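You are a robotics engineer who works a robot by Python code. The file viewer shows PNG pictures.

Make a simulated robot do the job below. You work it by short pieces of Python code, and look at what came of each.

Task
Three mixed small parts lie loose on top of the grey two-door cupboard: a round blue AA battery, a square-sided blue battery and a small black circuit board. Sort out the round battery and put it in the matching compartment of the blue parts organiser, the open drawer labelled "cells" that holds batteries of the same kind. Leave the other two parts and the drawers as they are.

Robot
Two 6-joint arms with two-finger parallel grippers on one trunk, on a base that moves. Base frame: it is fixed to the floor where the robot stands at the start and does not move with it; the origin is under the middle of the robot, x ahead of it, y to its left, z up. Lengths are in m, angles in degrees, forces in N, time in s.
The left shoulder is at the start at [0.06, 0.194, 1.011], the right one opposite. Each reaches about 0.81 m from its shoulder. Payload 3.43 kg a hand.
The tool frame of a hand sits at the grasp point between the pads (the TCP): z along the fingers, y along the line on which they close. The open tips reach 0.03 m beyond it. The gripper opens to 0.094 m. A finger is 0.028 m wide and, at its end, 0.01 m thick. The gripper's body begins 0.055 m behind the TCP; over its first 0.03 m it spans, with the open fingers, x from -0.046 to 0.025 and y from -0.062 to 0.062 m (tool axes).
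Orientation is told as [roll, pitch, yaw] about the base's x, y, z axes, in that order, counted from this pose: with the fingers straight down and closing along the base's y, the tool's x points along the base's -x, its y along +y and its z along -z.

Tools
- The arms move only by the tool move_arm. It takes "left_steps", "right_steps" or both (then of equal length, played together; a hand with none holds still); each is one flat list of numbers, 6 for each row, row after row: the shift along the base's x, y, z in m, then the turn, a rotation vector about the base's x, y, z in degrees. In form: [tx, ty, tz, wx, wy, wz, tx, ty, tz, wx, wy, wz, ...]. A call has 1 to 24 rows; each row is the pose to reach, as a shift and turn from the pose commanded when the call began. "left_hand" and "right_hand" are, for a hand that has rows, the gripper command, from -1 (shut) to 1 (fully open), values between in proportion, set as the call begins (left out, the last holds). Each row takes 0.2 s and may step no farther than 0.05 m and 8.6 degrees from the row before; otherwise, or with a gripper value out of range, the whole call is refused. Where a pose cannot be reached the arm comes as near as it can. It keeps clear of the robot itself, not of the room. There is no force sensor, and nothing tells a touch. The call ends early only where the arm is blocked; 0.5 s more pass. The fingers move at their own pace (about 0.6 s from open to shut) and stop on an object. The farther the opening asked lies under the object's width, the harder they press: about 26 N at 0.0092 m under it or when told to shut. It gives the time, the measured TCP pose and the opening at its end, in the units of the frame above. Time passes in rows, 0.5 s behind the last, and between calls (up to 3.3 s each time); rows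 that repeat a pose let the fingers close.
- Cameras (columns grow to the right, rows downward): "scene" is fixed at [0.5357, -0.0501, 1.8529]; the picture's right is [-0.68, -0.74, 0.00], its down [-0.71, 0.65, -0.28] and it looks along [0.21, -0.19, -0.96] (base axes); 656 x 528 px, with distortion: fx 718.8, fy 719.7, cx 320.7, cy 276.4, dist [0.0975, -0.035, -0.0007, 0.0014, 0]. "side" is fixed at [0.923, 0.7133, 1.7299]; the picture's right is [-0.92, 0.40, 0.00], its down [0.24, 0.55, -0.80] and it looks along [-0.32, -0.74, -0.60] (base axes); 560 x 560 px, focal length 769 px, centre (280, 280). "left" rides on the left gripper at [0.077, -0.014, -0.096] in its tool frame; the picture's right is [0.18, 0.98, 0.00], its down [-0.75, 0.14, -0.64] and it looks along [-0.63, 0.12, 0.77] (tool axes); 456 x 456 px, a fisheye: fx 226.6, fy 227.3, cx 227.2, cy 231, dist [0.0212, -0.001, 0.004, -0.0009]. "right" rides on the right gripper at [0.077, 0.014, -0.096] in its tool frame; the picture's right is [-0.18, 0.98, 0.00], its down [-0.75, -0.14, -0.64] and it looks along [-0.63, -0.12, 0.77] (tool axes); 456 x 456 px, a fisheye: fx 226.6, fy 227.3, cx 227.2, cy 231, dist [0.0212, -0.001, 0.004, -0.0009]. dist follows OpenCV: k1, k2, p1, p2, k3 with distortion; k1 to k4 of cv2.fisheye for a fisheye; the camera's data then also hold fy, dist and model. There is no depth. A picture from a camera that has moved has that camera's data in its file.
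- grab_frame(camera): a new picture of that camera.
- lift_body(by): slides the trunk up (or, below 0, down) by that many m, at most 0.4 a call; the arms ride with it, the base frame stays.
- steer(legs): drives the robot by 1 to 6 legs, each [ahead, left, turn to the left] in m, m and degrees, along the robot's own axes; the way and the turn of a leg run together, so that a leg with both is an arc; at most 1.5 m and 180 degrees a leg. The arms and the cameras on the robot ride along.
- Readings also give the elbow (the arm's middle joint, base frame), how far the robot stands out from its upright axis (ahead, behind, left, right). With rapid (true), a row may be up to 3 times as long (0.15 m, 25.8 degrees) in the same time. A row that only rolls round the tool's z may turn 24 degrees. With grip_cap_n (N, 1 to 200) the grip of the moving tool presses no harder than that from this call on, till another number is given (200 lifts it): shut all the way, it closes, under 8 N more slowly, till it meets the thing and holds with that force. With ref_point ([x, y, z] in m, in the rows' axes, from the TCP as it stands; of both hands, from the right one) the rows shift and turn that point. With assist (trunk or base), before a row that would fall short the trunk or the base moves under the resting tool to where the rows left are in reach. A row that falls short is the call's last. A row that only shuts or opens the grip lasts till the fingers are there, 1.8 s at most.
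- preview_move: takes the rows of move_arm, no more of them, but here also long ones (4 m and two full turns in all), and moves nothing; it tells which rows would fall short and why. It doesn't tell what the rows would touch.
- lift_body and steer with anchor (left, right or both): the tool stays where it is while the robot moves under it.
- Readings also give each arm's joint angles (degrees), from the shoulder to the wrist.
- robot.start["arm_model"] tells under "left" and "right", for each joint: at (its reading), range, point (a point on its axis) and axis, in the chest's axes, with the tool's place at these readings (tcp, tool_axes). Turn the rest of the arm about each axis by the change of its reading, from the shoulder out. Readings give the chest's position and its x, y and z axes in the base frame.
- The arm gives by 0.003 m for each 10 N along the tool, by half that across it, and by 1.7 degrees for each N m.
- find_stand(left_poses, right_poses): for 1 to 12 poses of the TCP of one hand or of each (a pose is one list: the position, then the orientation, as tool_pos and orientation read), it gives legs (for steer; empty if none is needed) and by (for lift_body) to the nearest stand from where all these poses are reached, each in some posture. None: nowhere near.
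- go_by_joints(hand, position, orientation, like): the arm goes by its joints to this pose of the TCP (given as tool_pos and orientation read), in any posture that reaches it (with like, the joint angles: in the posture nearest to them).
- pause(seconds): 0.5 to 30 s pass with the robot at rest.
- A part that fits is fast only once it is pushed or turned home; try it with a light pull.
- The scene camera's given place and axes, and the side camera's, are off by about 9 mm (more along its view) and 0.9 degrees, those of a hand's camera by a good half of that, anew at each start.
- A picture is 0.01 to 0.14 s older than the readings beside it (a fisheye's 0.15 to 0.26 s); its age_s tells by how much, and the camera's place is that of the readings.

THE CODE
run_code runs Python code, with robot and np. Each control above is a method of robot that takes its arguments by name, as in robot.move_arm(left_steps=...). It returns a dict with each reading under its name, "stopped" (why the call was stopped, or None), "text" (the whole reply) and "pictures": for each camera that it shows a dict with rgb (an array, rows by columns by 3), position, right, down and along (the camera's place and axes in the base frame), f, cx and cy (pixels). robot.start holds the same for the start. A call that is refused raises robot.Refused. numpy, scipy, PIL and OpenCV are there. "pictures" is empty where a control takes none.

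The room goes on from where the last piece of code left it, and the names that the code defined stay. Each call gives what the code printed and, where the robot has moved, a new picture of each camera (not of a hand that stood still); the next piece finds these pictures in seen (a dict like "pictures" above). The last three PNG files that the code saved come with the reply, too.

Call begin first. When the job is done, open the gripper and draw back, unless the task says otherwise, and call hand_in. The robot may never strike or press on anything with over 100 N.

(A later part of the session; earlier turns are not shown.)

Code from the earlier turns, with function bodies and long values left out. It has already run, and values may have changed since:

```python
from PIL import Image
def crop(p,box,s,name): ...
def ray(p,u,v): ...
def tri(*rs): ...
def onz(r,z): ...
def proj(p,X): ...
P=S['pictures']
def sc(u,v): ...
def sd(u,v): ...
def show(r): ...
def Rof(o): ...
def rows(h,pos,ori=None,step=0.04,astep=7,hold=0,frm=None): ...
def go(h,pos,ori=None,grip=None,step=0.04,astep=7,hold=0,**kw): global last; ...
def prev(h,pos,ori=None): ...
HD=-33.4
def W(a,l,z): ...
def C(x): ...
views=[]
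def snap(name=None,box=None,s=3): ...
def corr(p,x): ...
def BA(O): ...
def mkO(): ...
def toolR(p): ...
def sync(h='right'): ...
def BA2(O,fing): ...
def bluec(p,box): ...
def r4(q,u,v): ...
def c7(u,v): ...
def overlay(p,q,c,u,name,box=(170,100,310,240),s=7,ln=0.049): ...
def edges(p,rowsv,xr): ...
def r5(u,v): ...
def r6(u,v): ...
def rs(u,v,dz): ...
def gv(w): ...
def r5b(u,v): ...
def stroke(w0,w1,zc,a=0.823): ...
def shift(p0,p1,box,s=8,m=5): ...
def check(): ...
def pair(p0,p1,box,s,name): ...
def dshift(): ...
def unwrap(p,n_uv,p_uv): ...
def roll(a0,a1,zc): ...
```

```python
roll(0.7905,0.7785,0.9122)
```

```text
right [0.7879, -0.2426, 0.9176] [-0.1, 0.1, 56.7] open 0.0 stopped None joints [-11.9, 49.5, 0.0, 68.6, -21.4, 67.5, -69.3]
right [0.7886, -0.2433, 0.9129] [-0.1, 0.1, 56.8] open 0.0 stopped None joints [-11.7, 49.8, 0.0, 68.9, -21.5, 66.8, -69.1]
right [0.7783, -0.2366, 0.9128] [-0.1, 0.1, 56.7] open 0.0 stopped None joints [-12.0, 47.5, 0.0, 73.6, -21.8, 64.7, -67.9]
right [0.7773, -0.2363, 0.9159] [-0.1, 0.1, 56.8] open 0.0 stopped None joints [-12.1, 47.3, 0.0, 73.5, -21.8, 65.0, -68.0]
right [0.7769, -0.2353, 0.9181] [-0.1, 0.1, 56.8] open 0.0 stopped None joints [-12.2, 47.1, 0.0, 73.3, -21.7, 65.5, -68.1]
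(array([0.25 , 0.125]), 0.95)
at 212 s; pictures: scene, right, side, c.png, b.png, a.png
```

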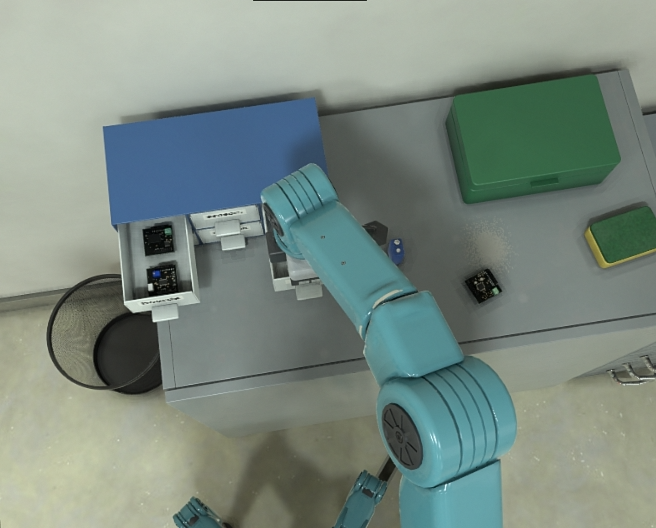

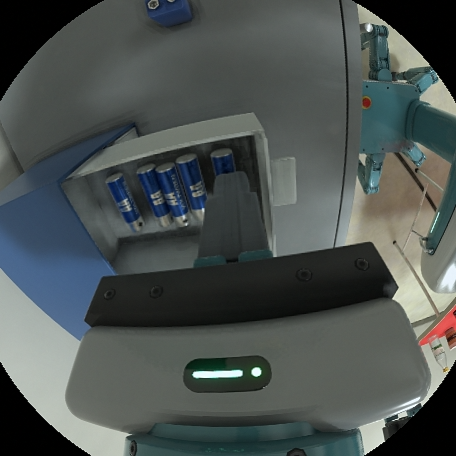

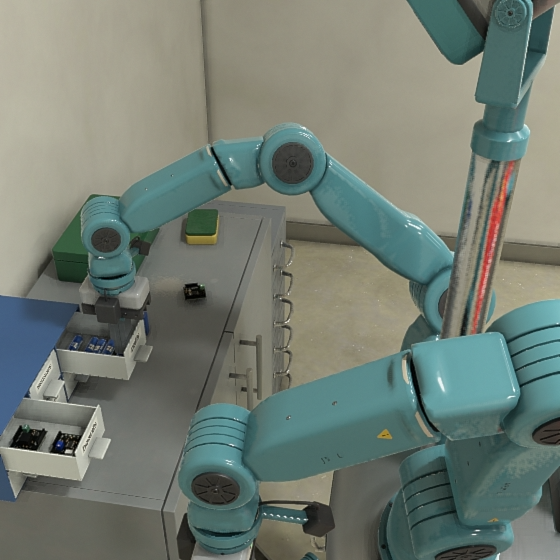

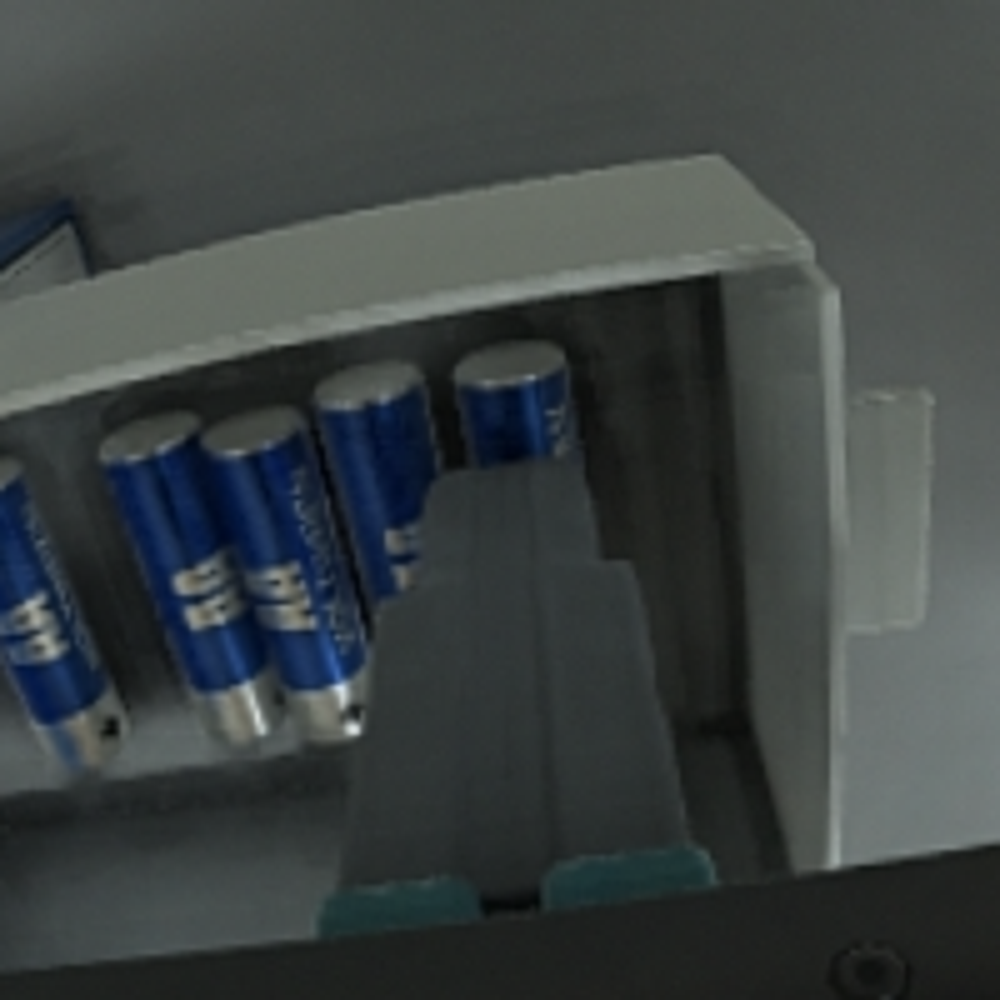

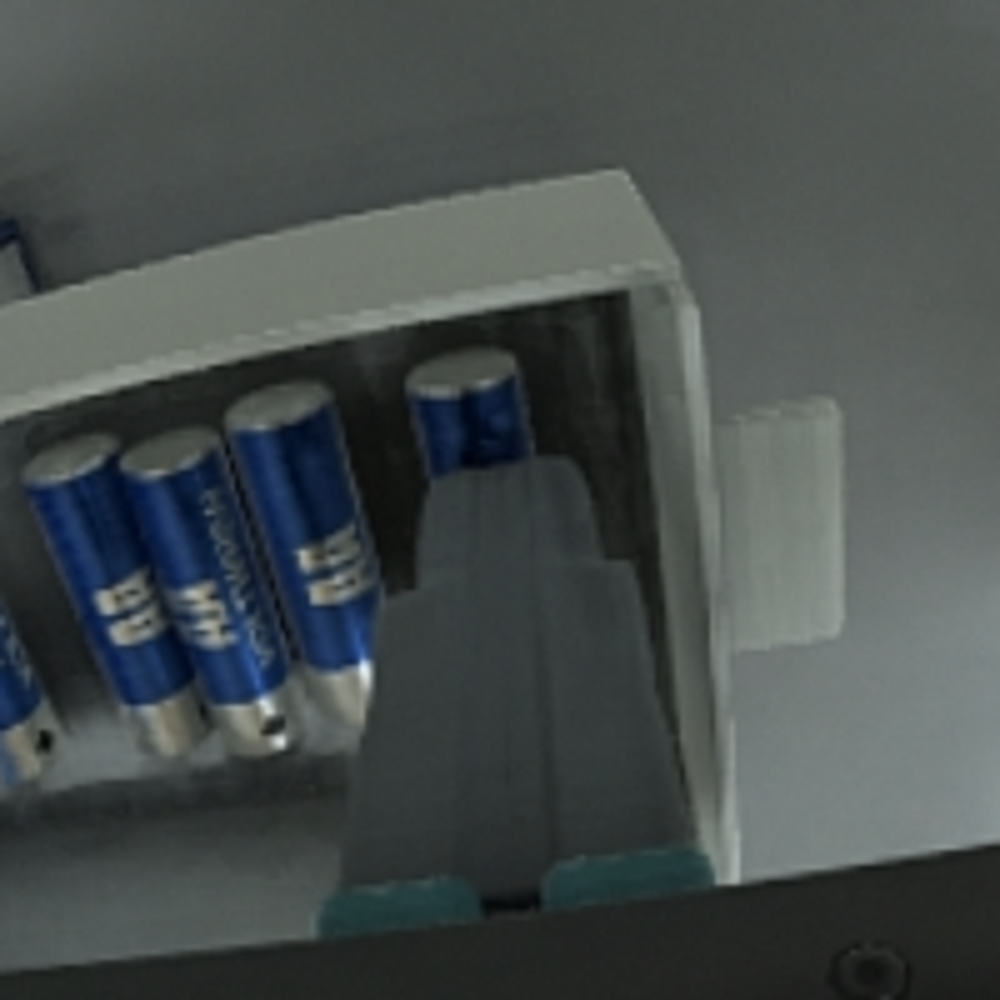

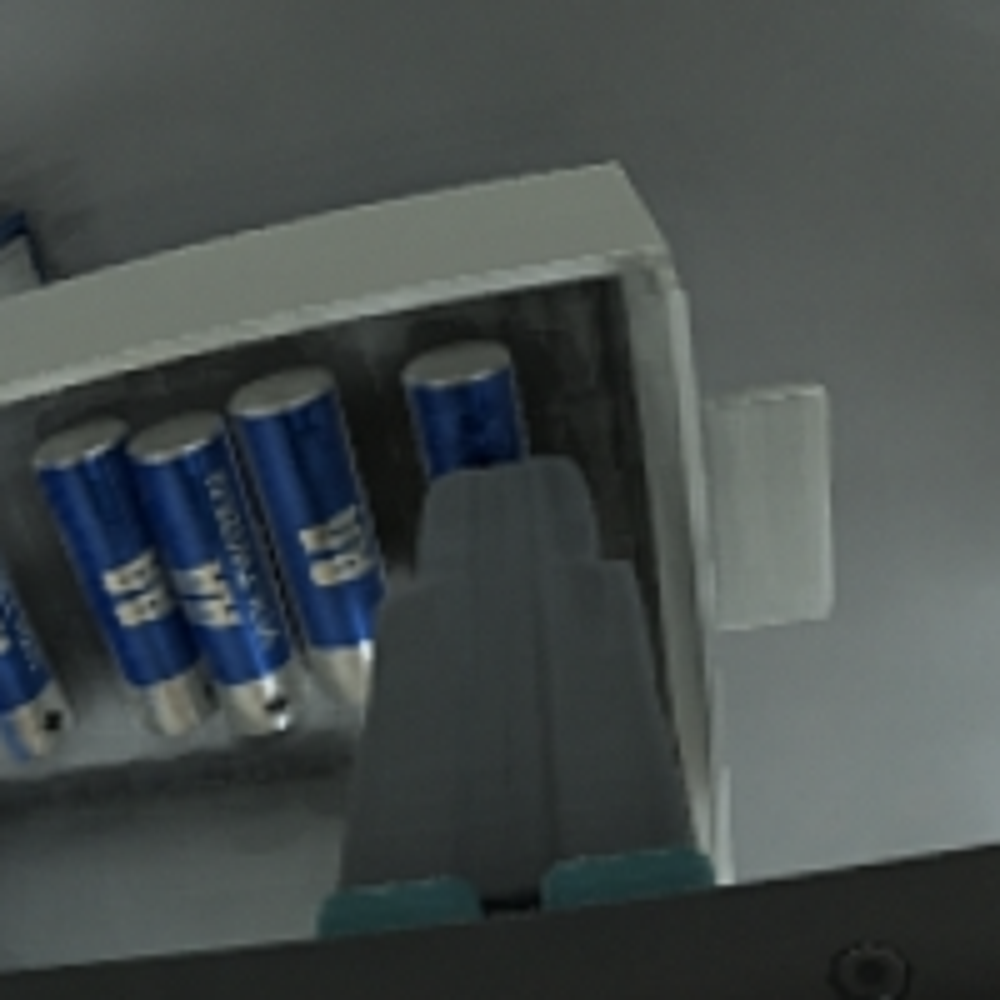

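```python
go('right',W(0.783,0.231,0.925),step=0.003)
go('right',W(0.7865,0.231,1.0),step=0.008,hold=1)
sync()
go('right',views[2]['tcp'],grip=1,step=0.02,hold=6)
robot.pause(seconds=3)
p=snap()
pair(views[2],p,(120,60,270,150),8,'a.png')
```

```text
right [0.7813, -0.2387, 0.9239] [-0.1, 0.1, 56.8] open 0.0 stopped None joints [-12.3, 47.7, 0.0, 70.7, -21.3, 67.3, -68.7]
right [0.783, -0.2393, 1.0008] [-0.1, 0.1, 56.8] open 0.0 stopped None joints [-15.1, 45.4, 0.0, 60.2, -19.7, 80.2, -71.0]
right [0.8148, -0.1963, 1.0096] [-0.1, 0.1, 56.7] open 0.0936 stopped None joints [-20.2, 50.1, 0.0, 53.1, -19.0, 84.1, -67.0]
at 220 s; pictures: scene, right, side, a.png
```

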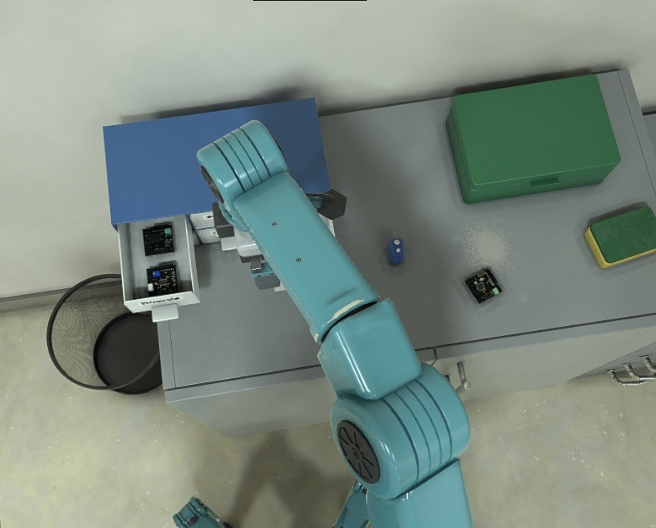

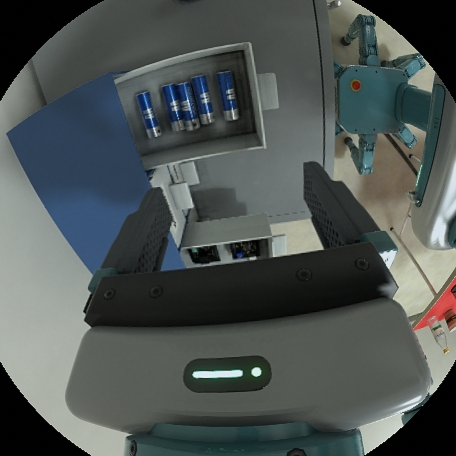

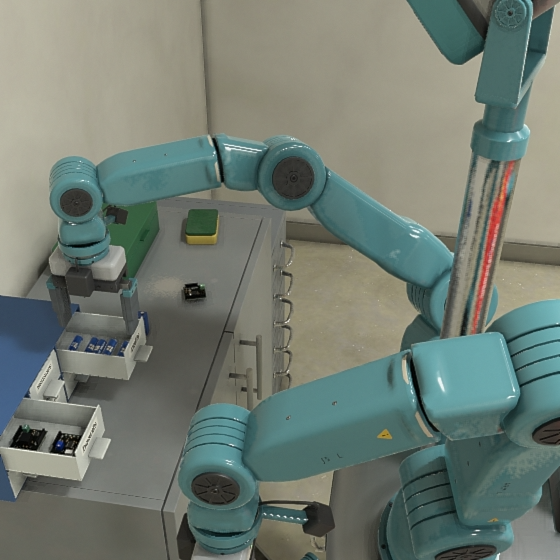

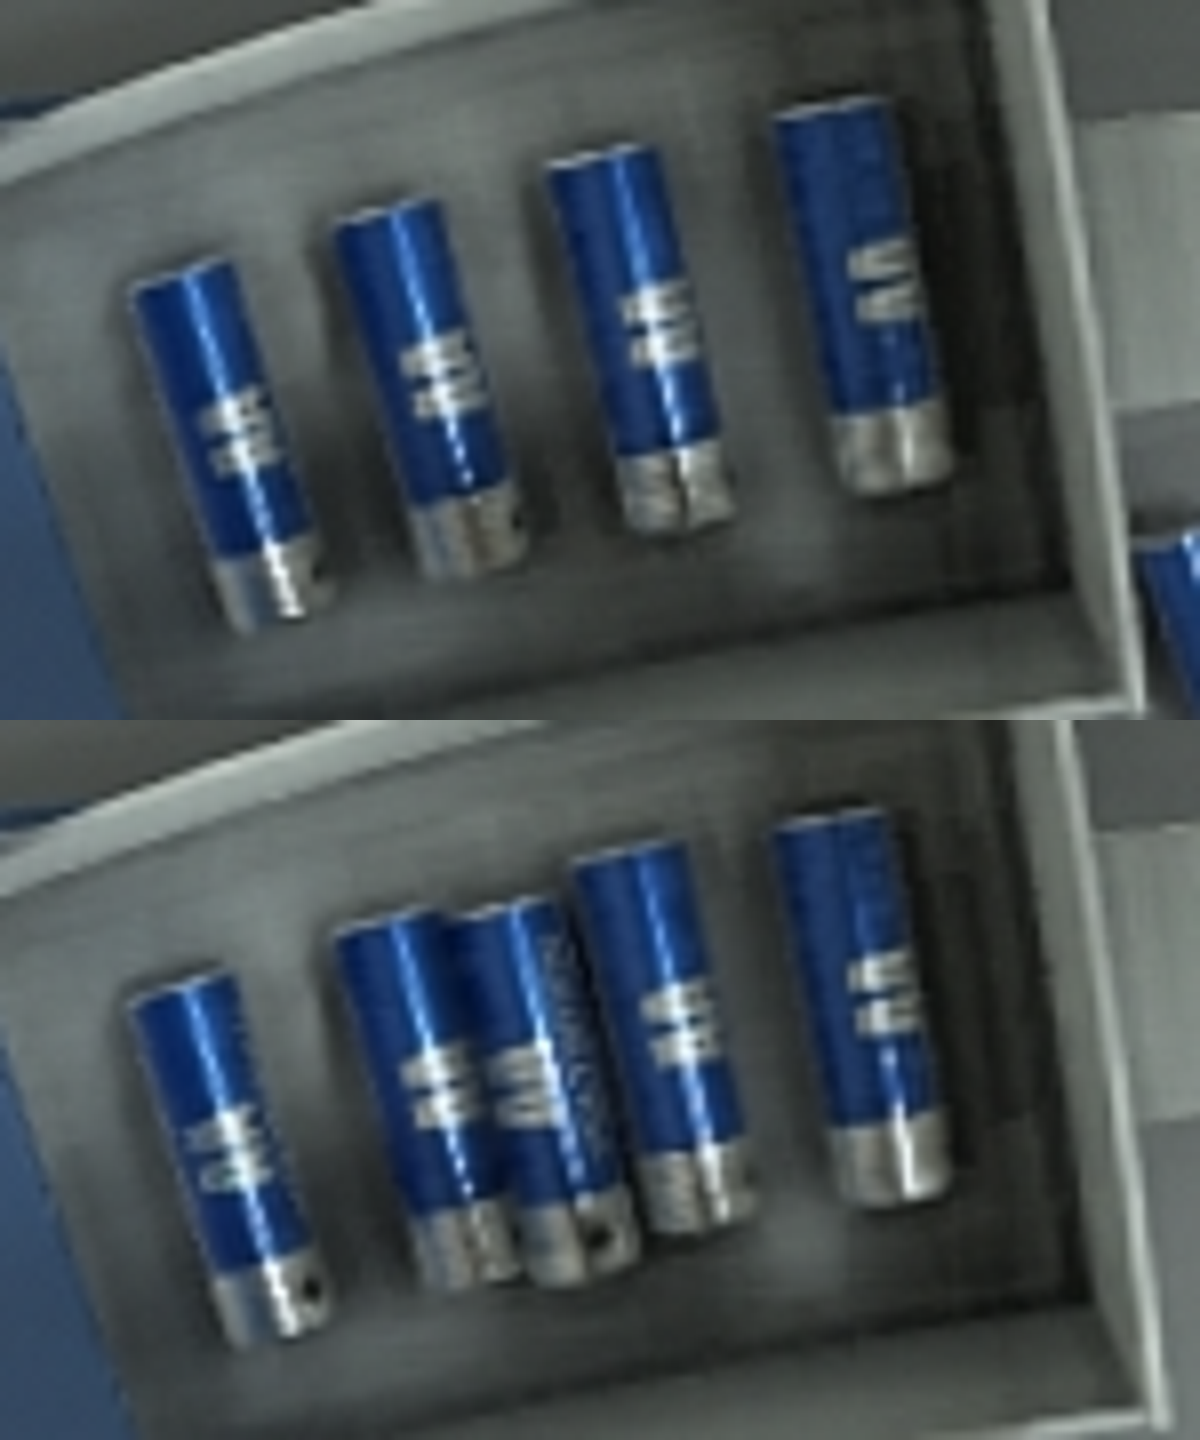

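```python
go('right',W(0.76,0.24,1.15),step=0.03)
go('right',W(0.56,0.02,1.20),[0,0,HD],step=0.03,hold=2)
robot.pause(seconds=3)
sc_,sd_=check()
for nm,box in dict(box=(446,120,500,205),cells=(266,268,344,303),mid=(190,205,264,252)).items(): print(nm,shift(P['scene'],sc_,box))
ims=[np.array(Image.fromarray(q['rgb']).crop((100,160,520,350)).resize((1260,570),Image.BICUBIC)) for q in(P['scene'],sc_)]
Image.fromarray(np.vstack(ims)).save('a.png')
```

```text
right [0.7676, -0.219, 1.1495] [-0.2, 0.1, 56.7] open 0.0936 stopped None joints [-22.0, 50.8, 0.0, 21.6, -20.4, 113.7, -75.6]
right [0.4797, -0.2922, 1.2002] [-0.4, 0.3, -33.2] open 0.0936 stopped None joints [-1.5, -1.9, 0.0, 79.0, -21.1, 102.9, -3.5]
scene cells_front [-0.25  0.75] 0.86
scene boards [0. 0.] 1.0
scene org [0. 0.] 1.0
scene v9 [-0.125  0.125] 0.83
scene board [0. 0.] 1.0
side cells_front [0.25  0.125] 0.95
side boards [0. 0.] 1.0
box (array([0.   , 0.125]), 0.98)
cells (array([0. , 0.5]), 0.87)
mid (array([0., 0.]), 1.0)
at 228 s; pictures: scene, right, side, a.png
```

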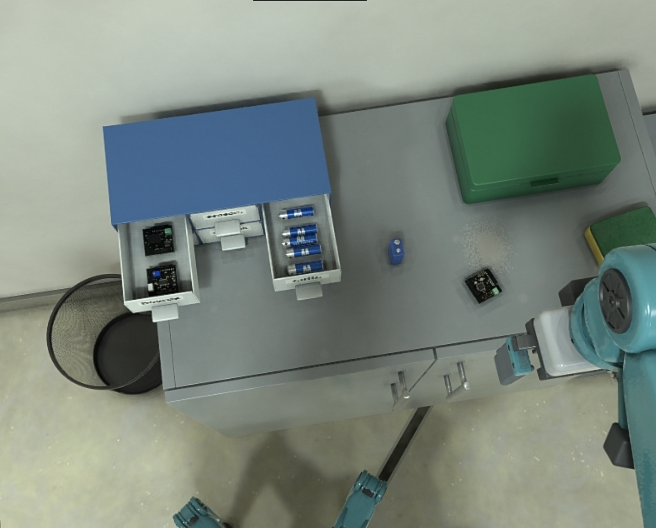

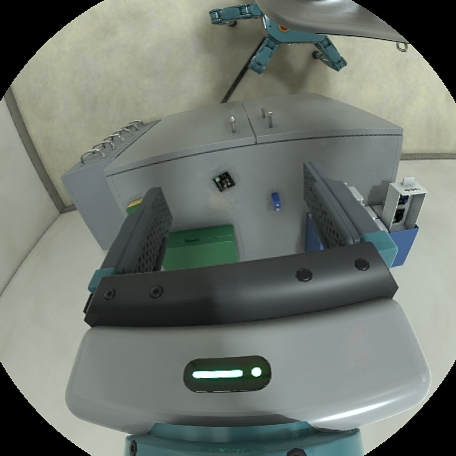

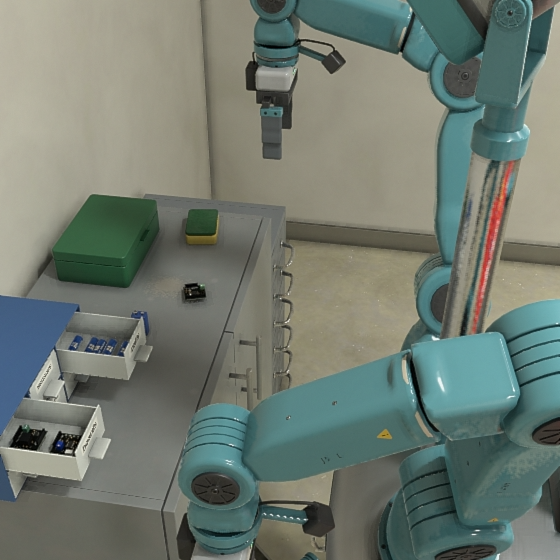

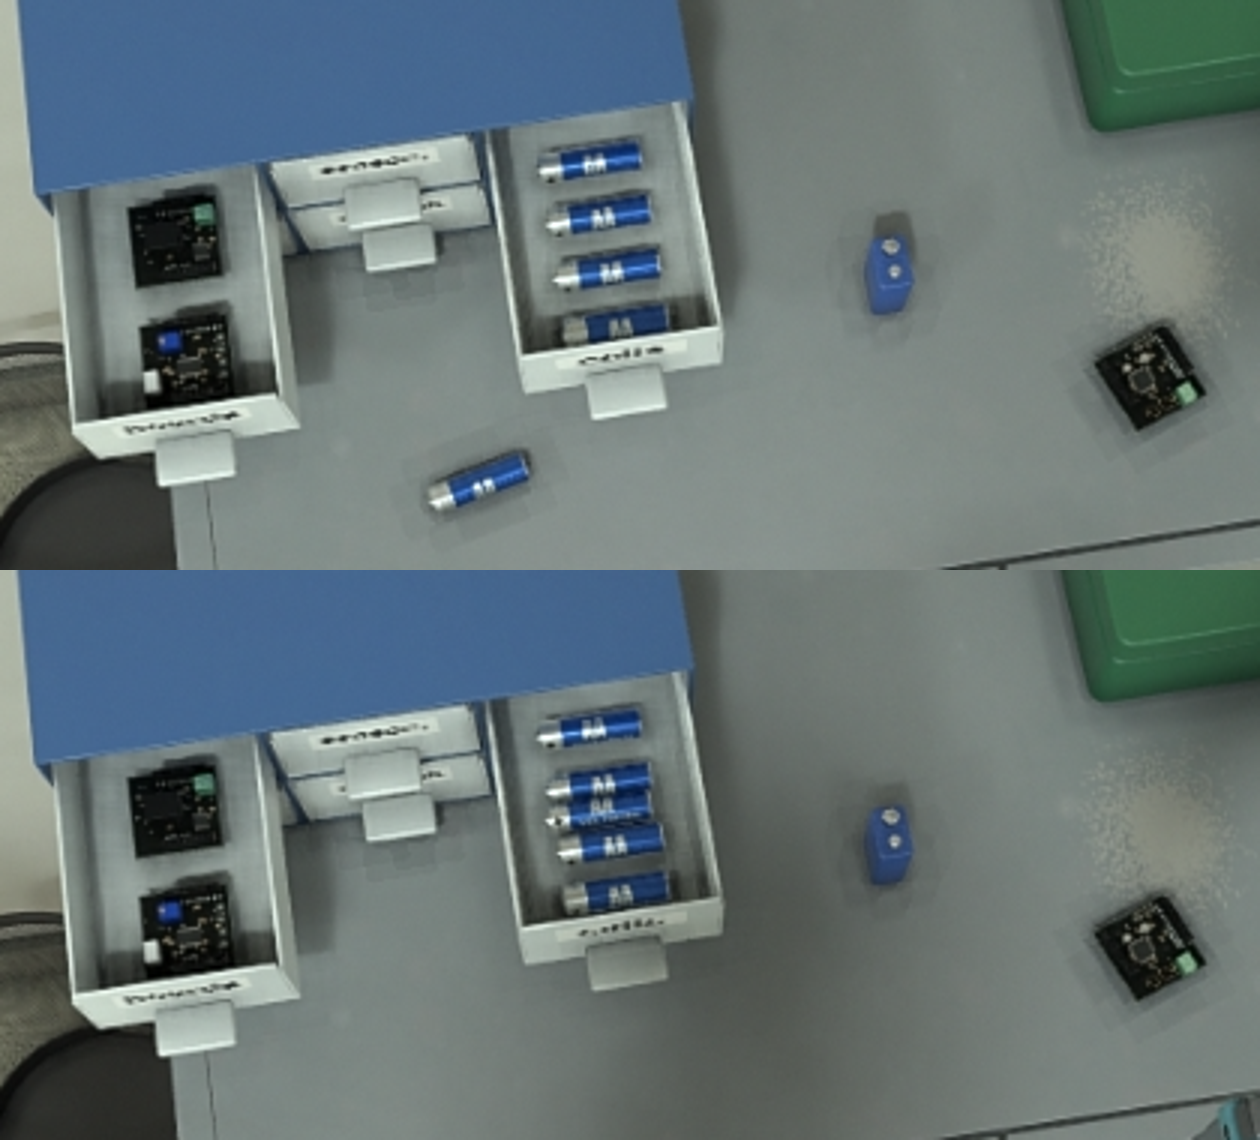

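Request:
hand_in()

```text
Handed in.
```

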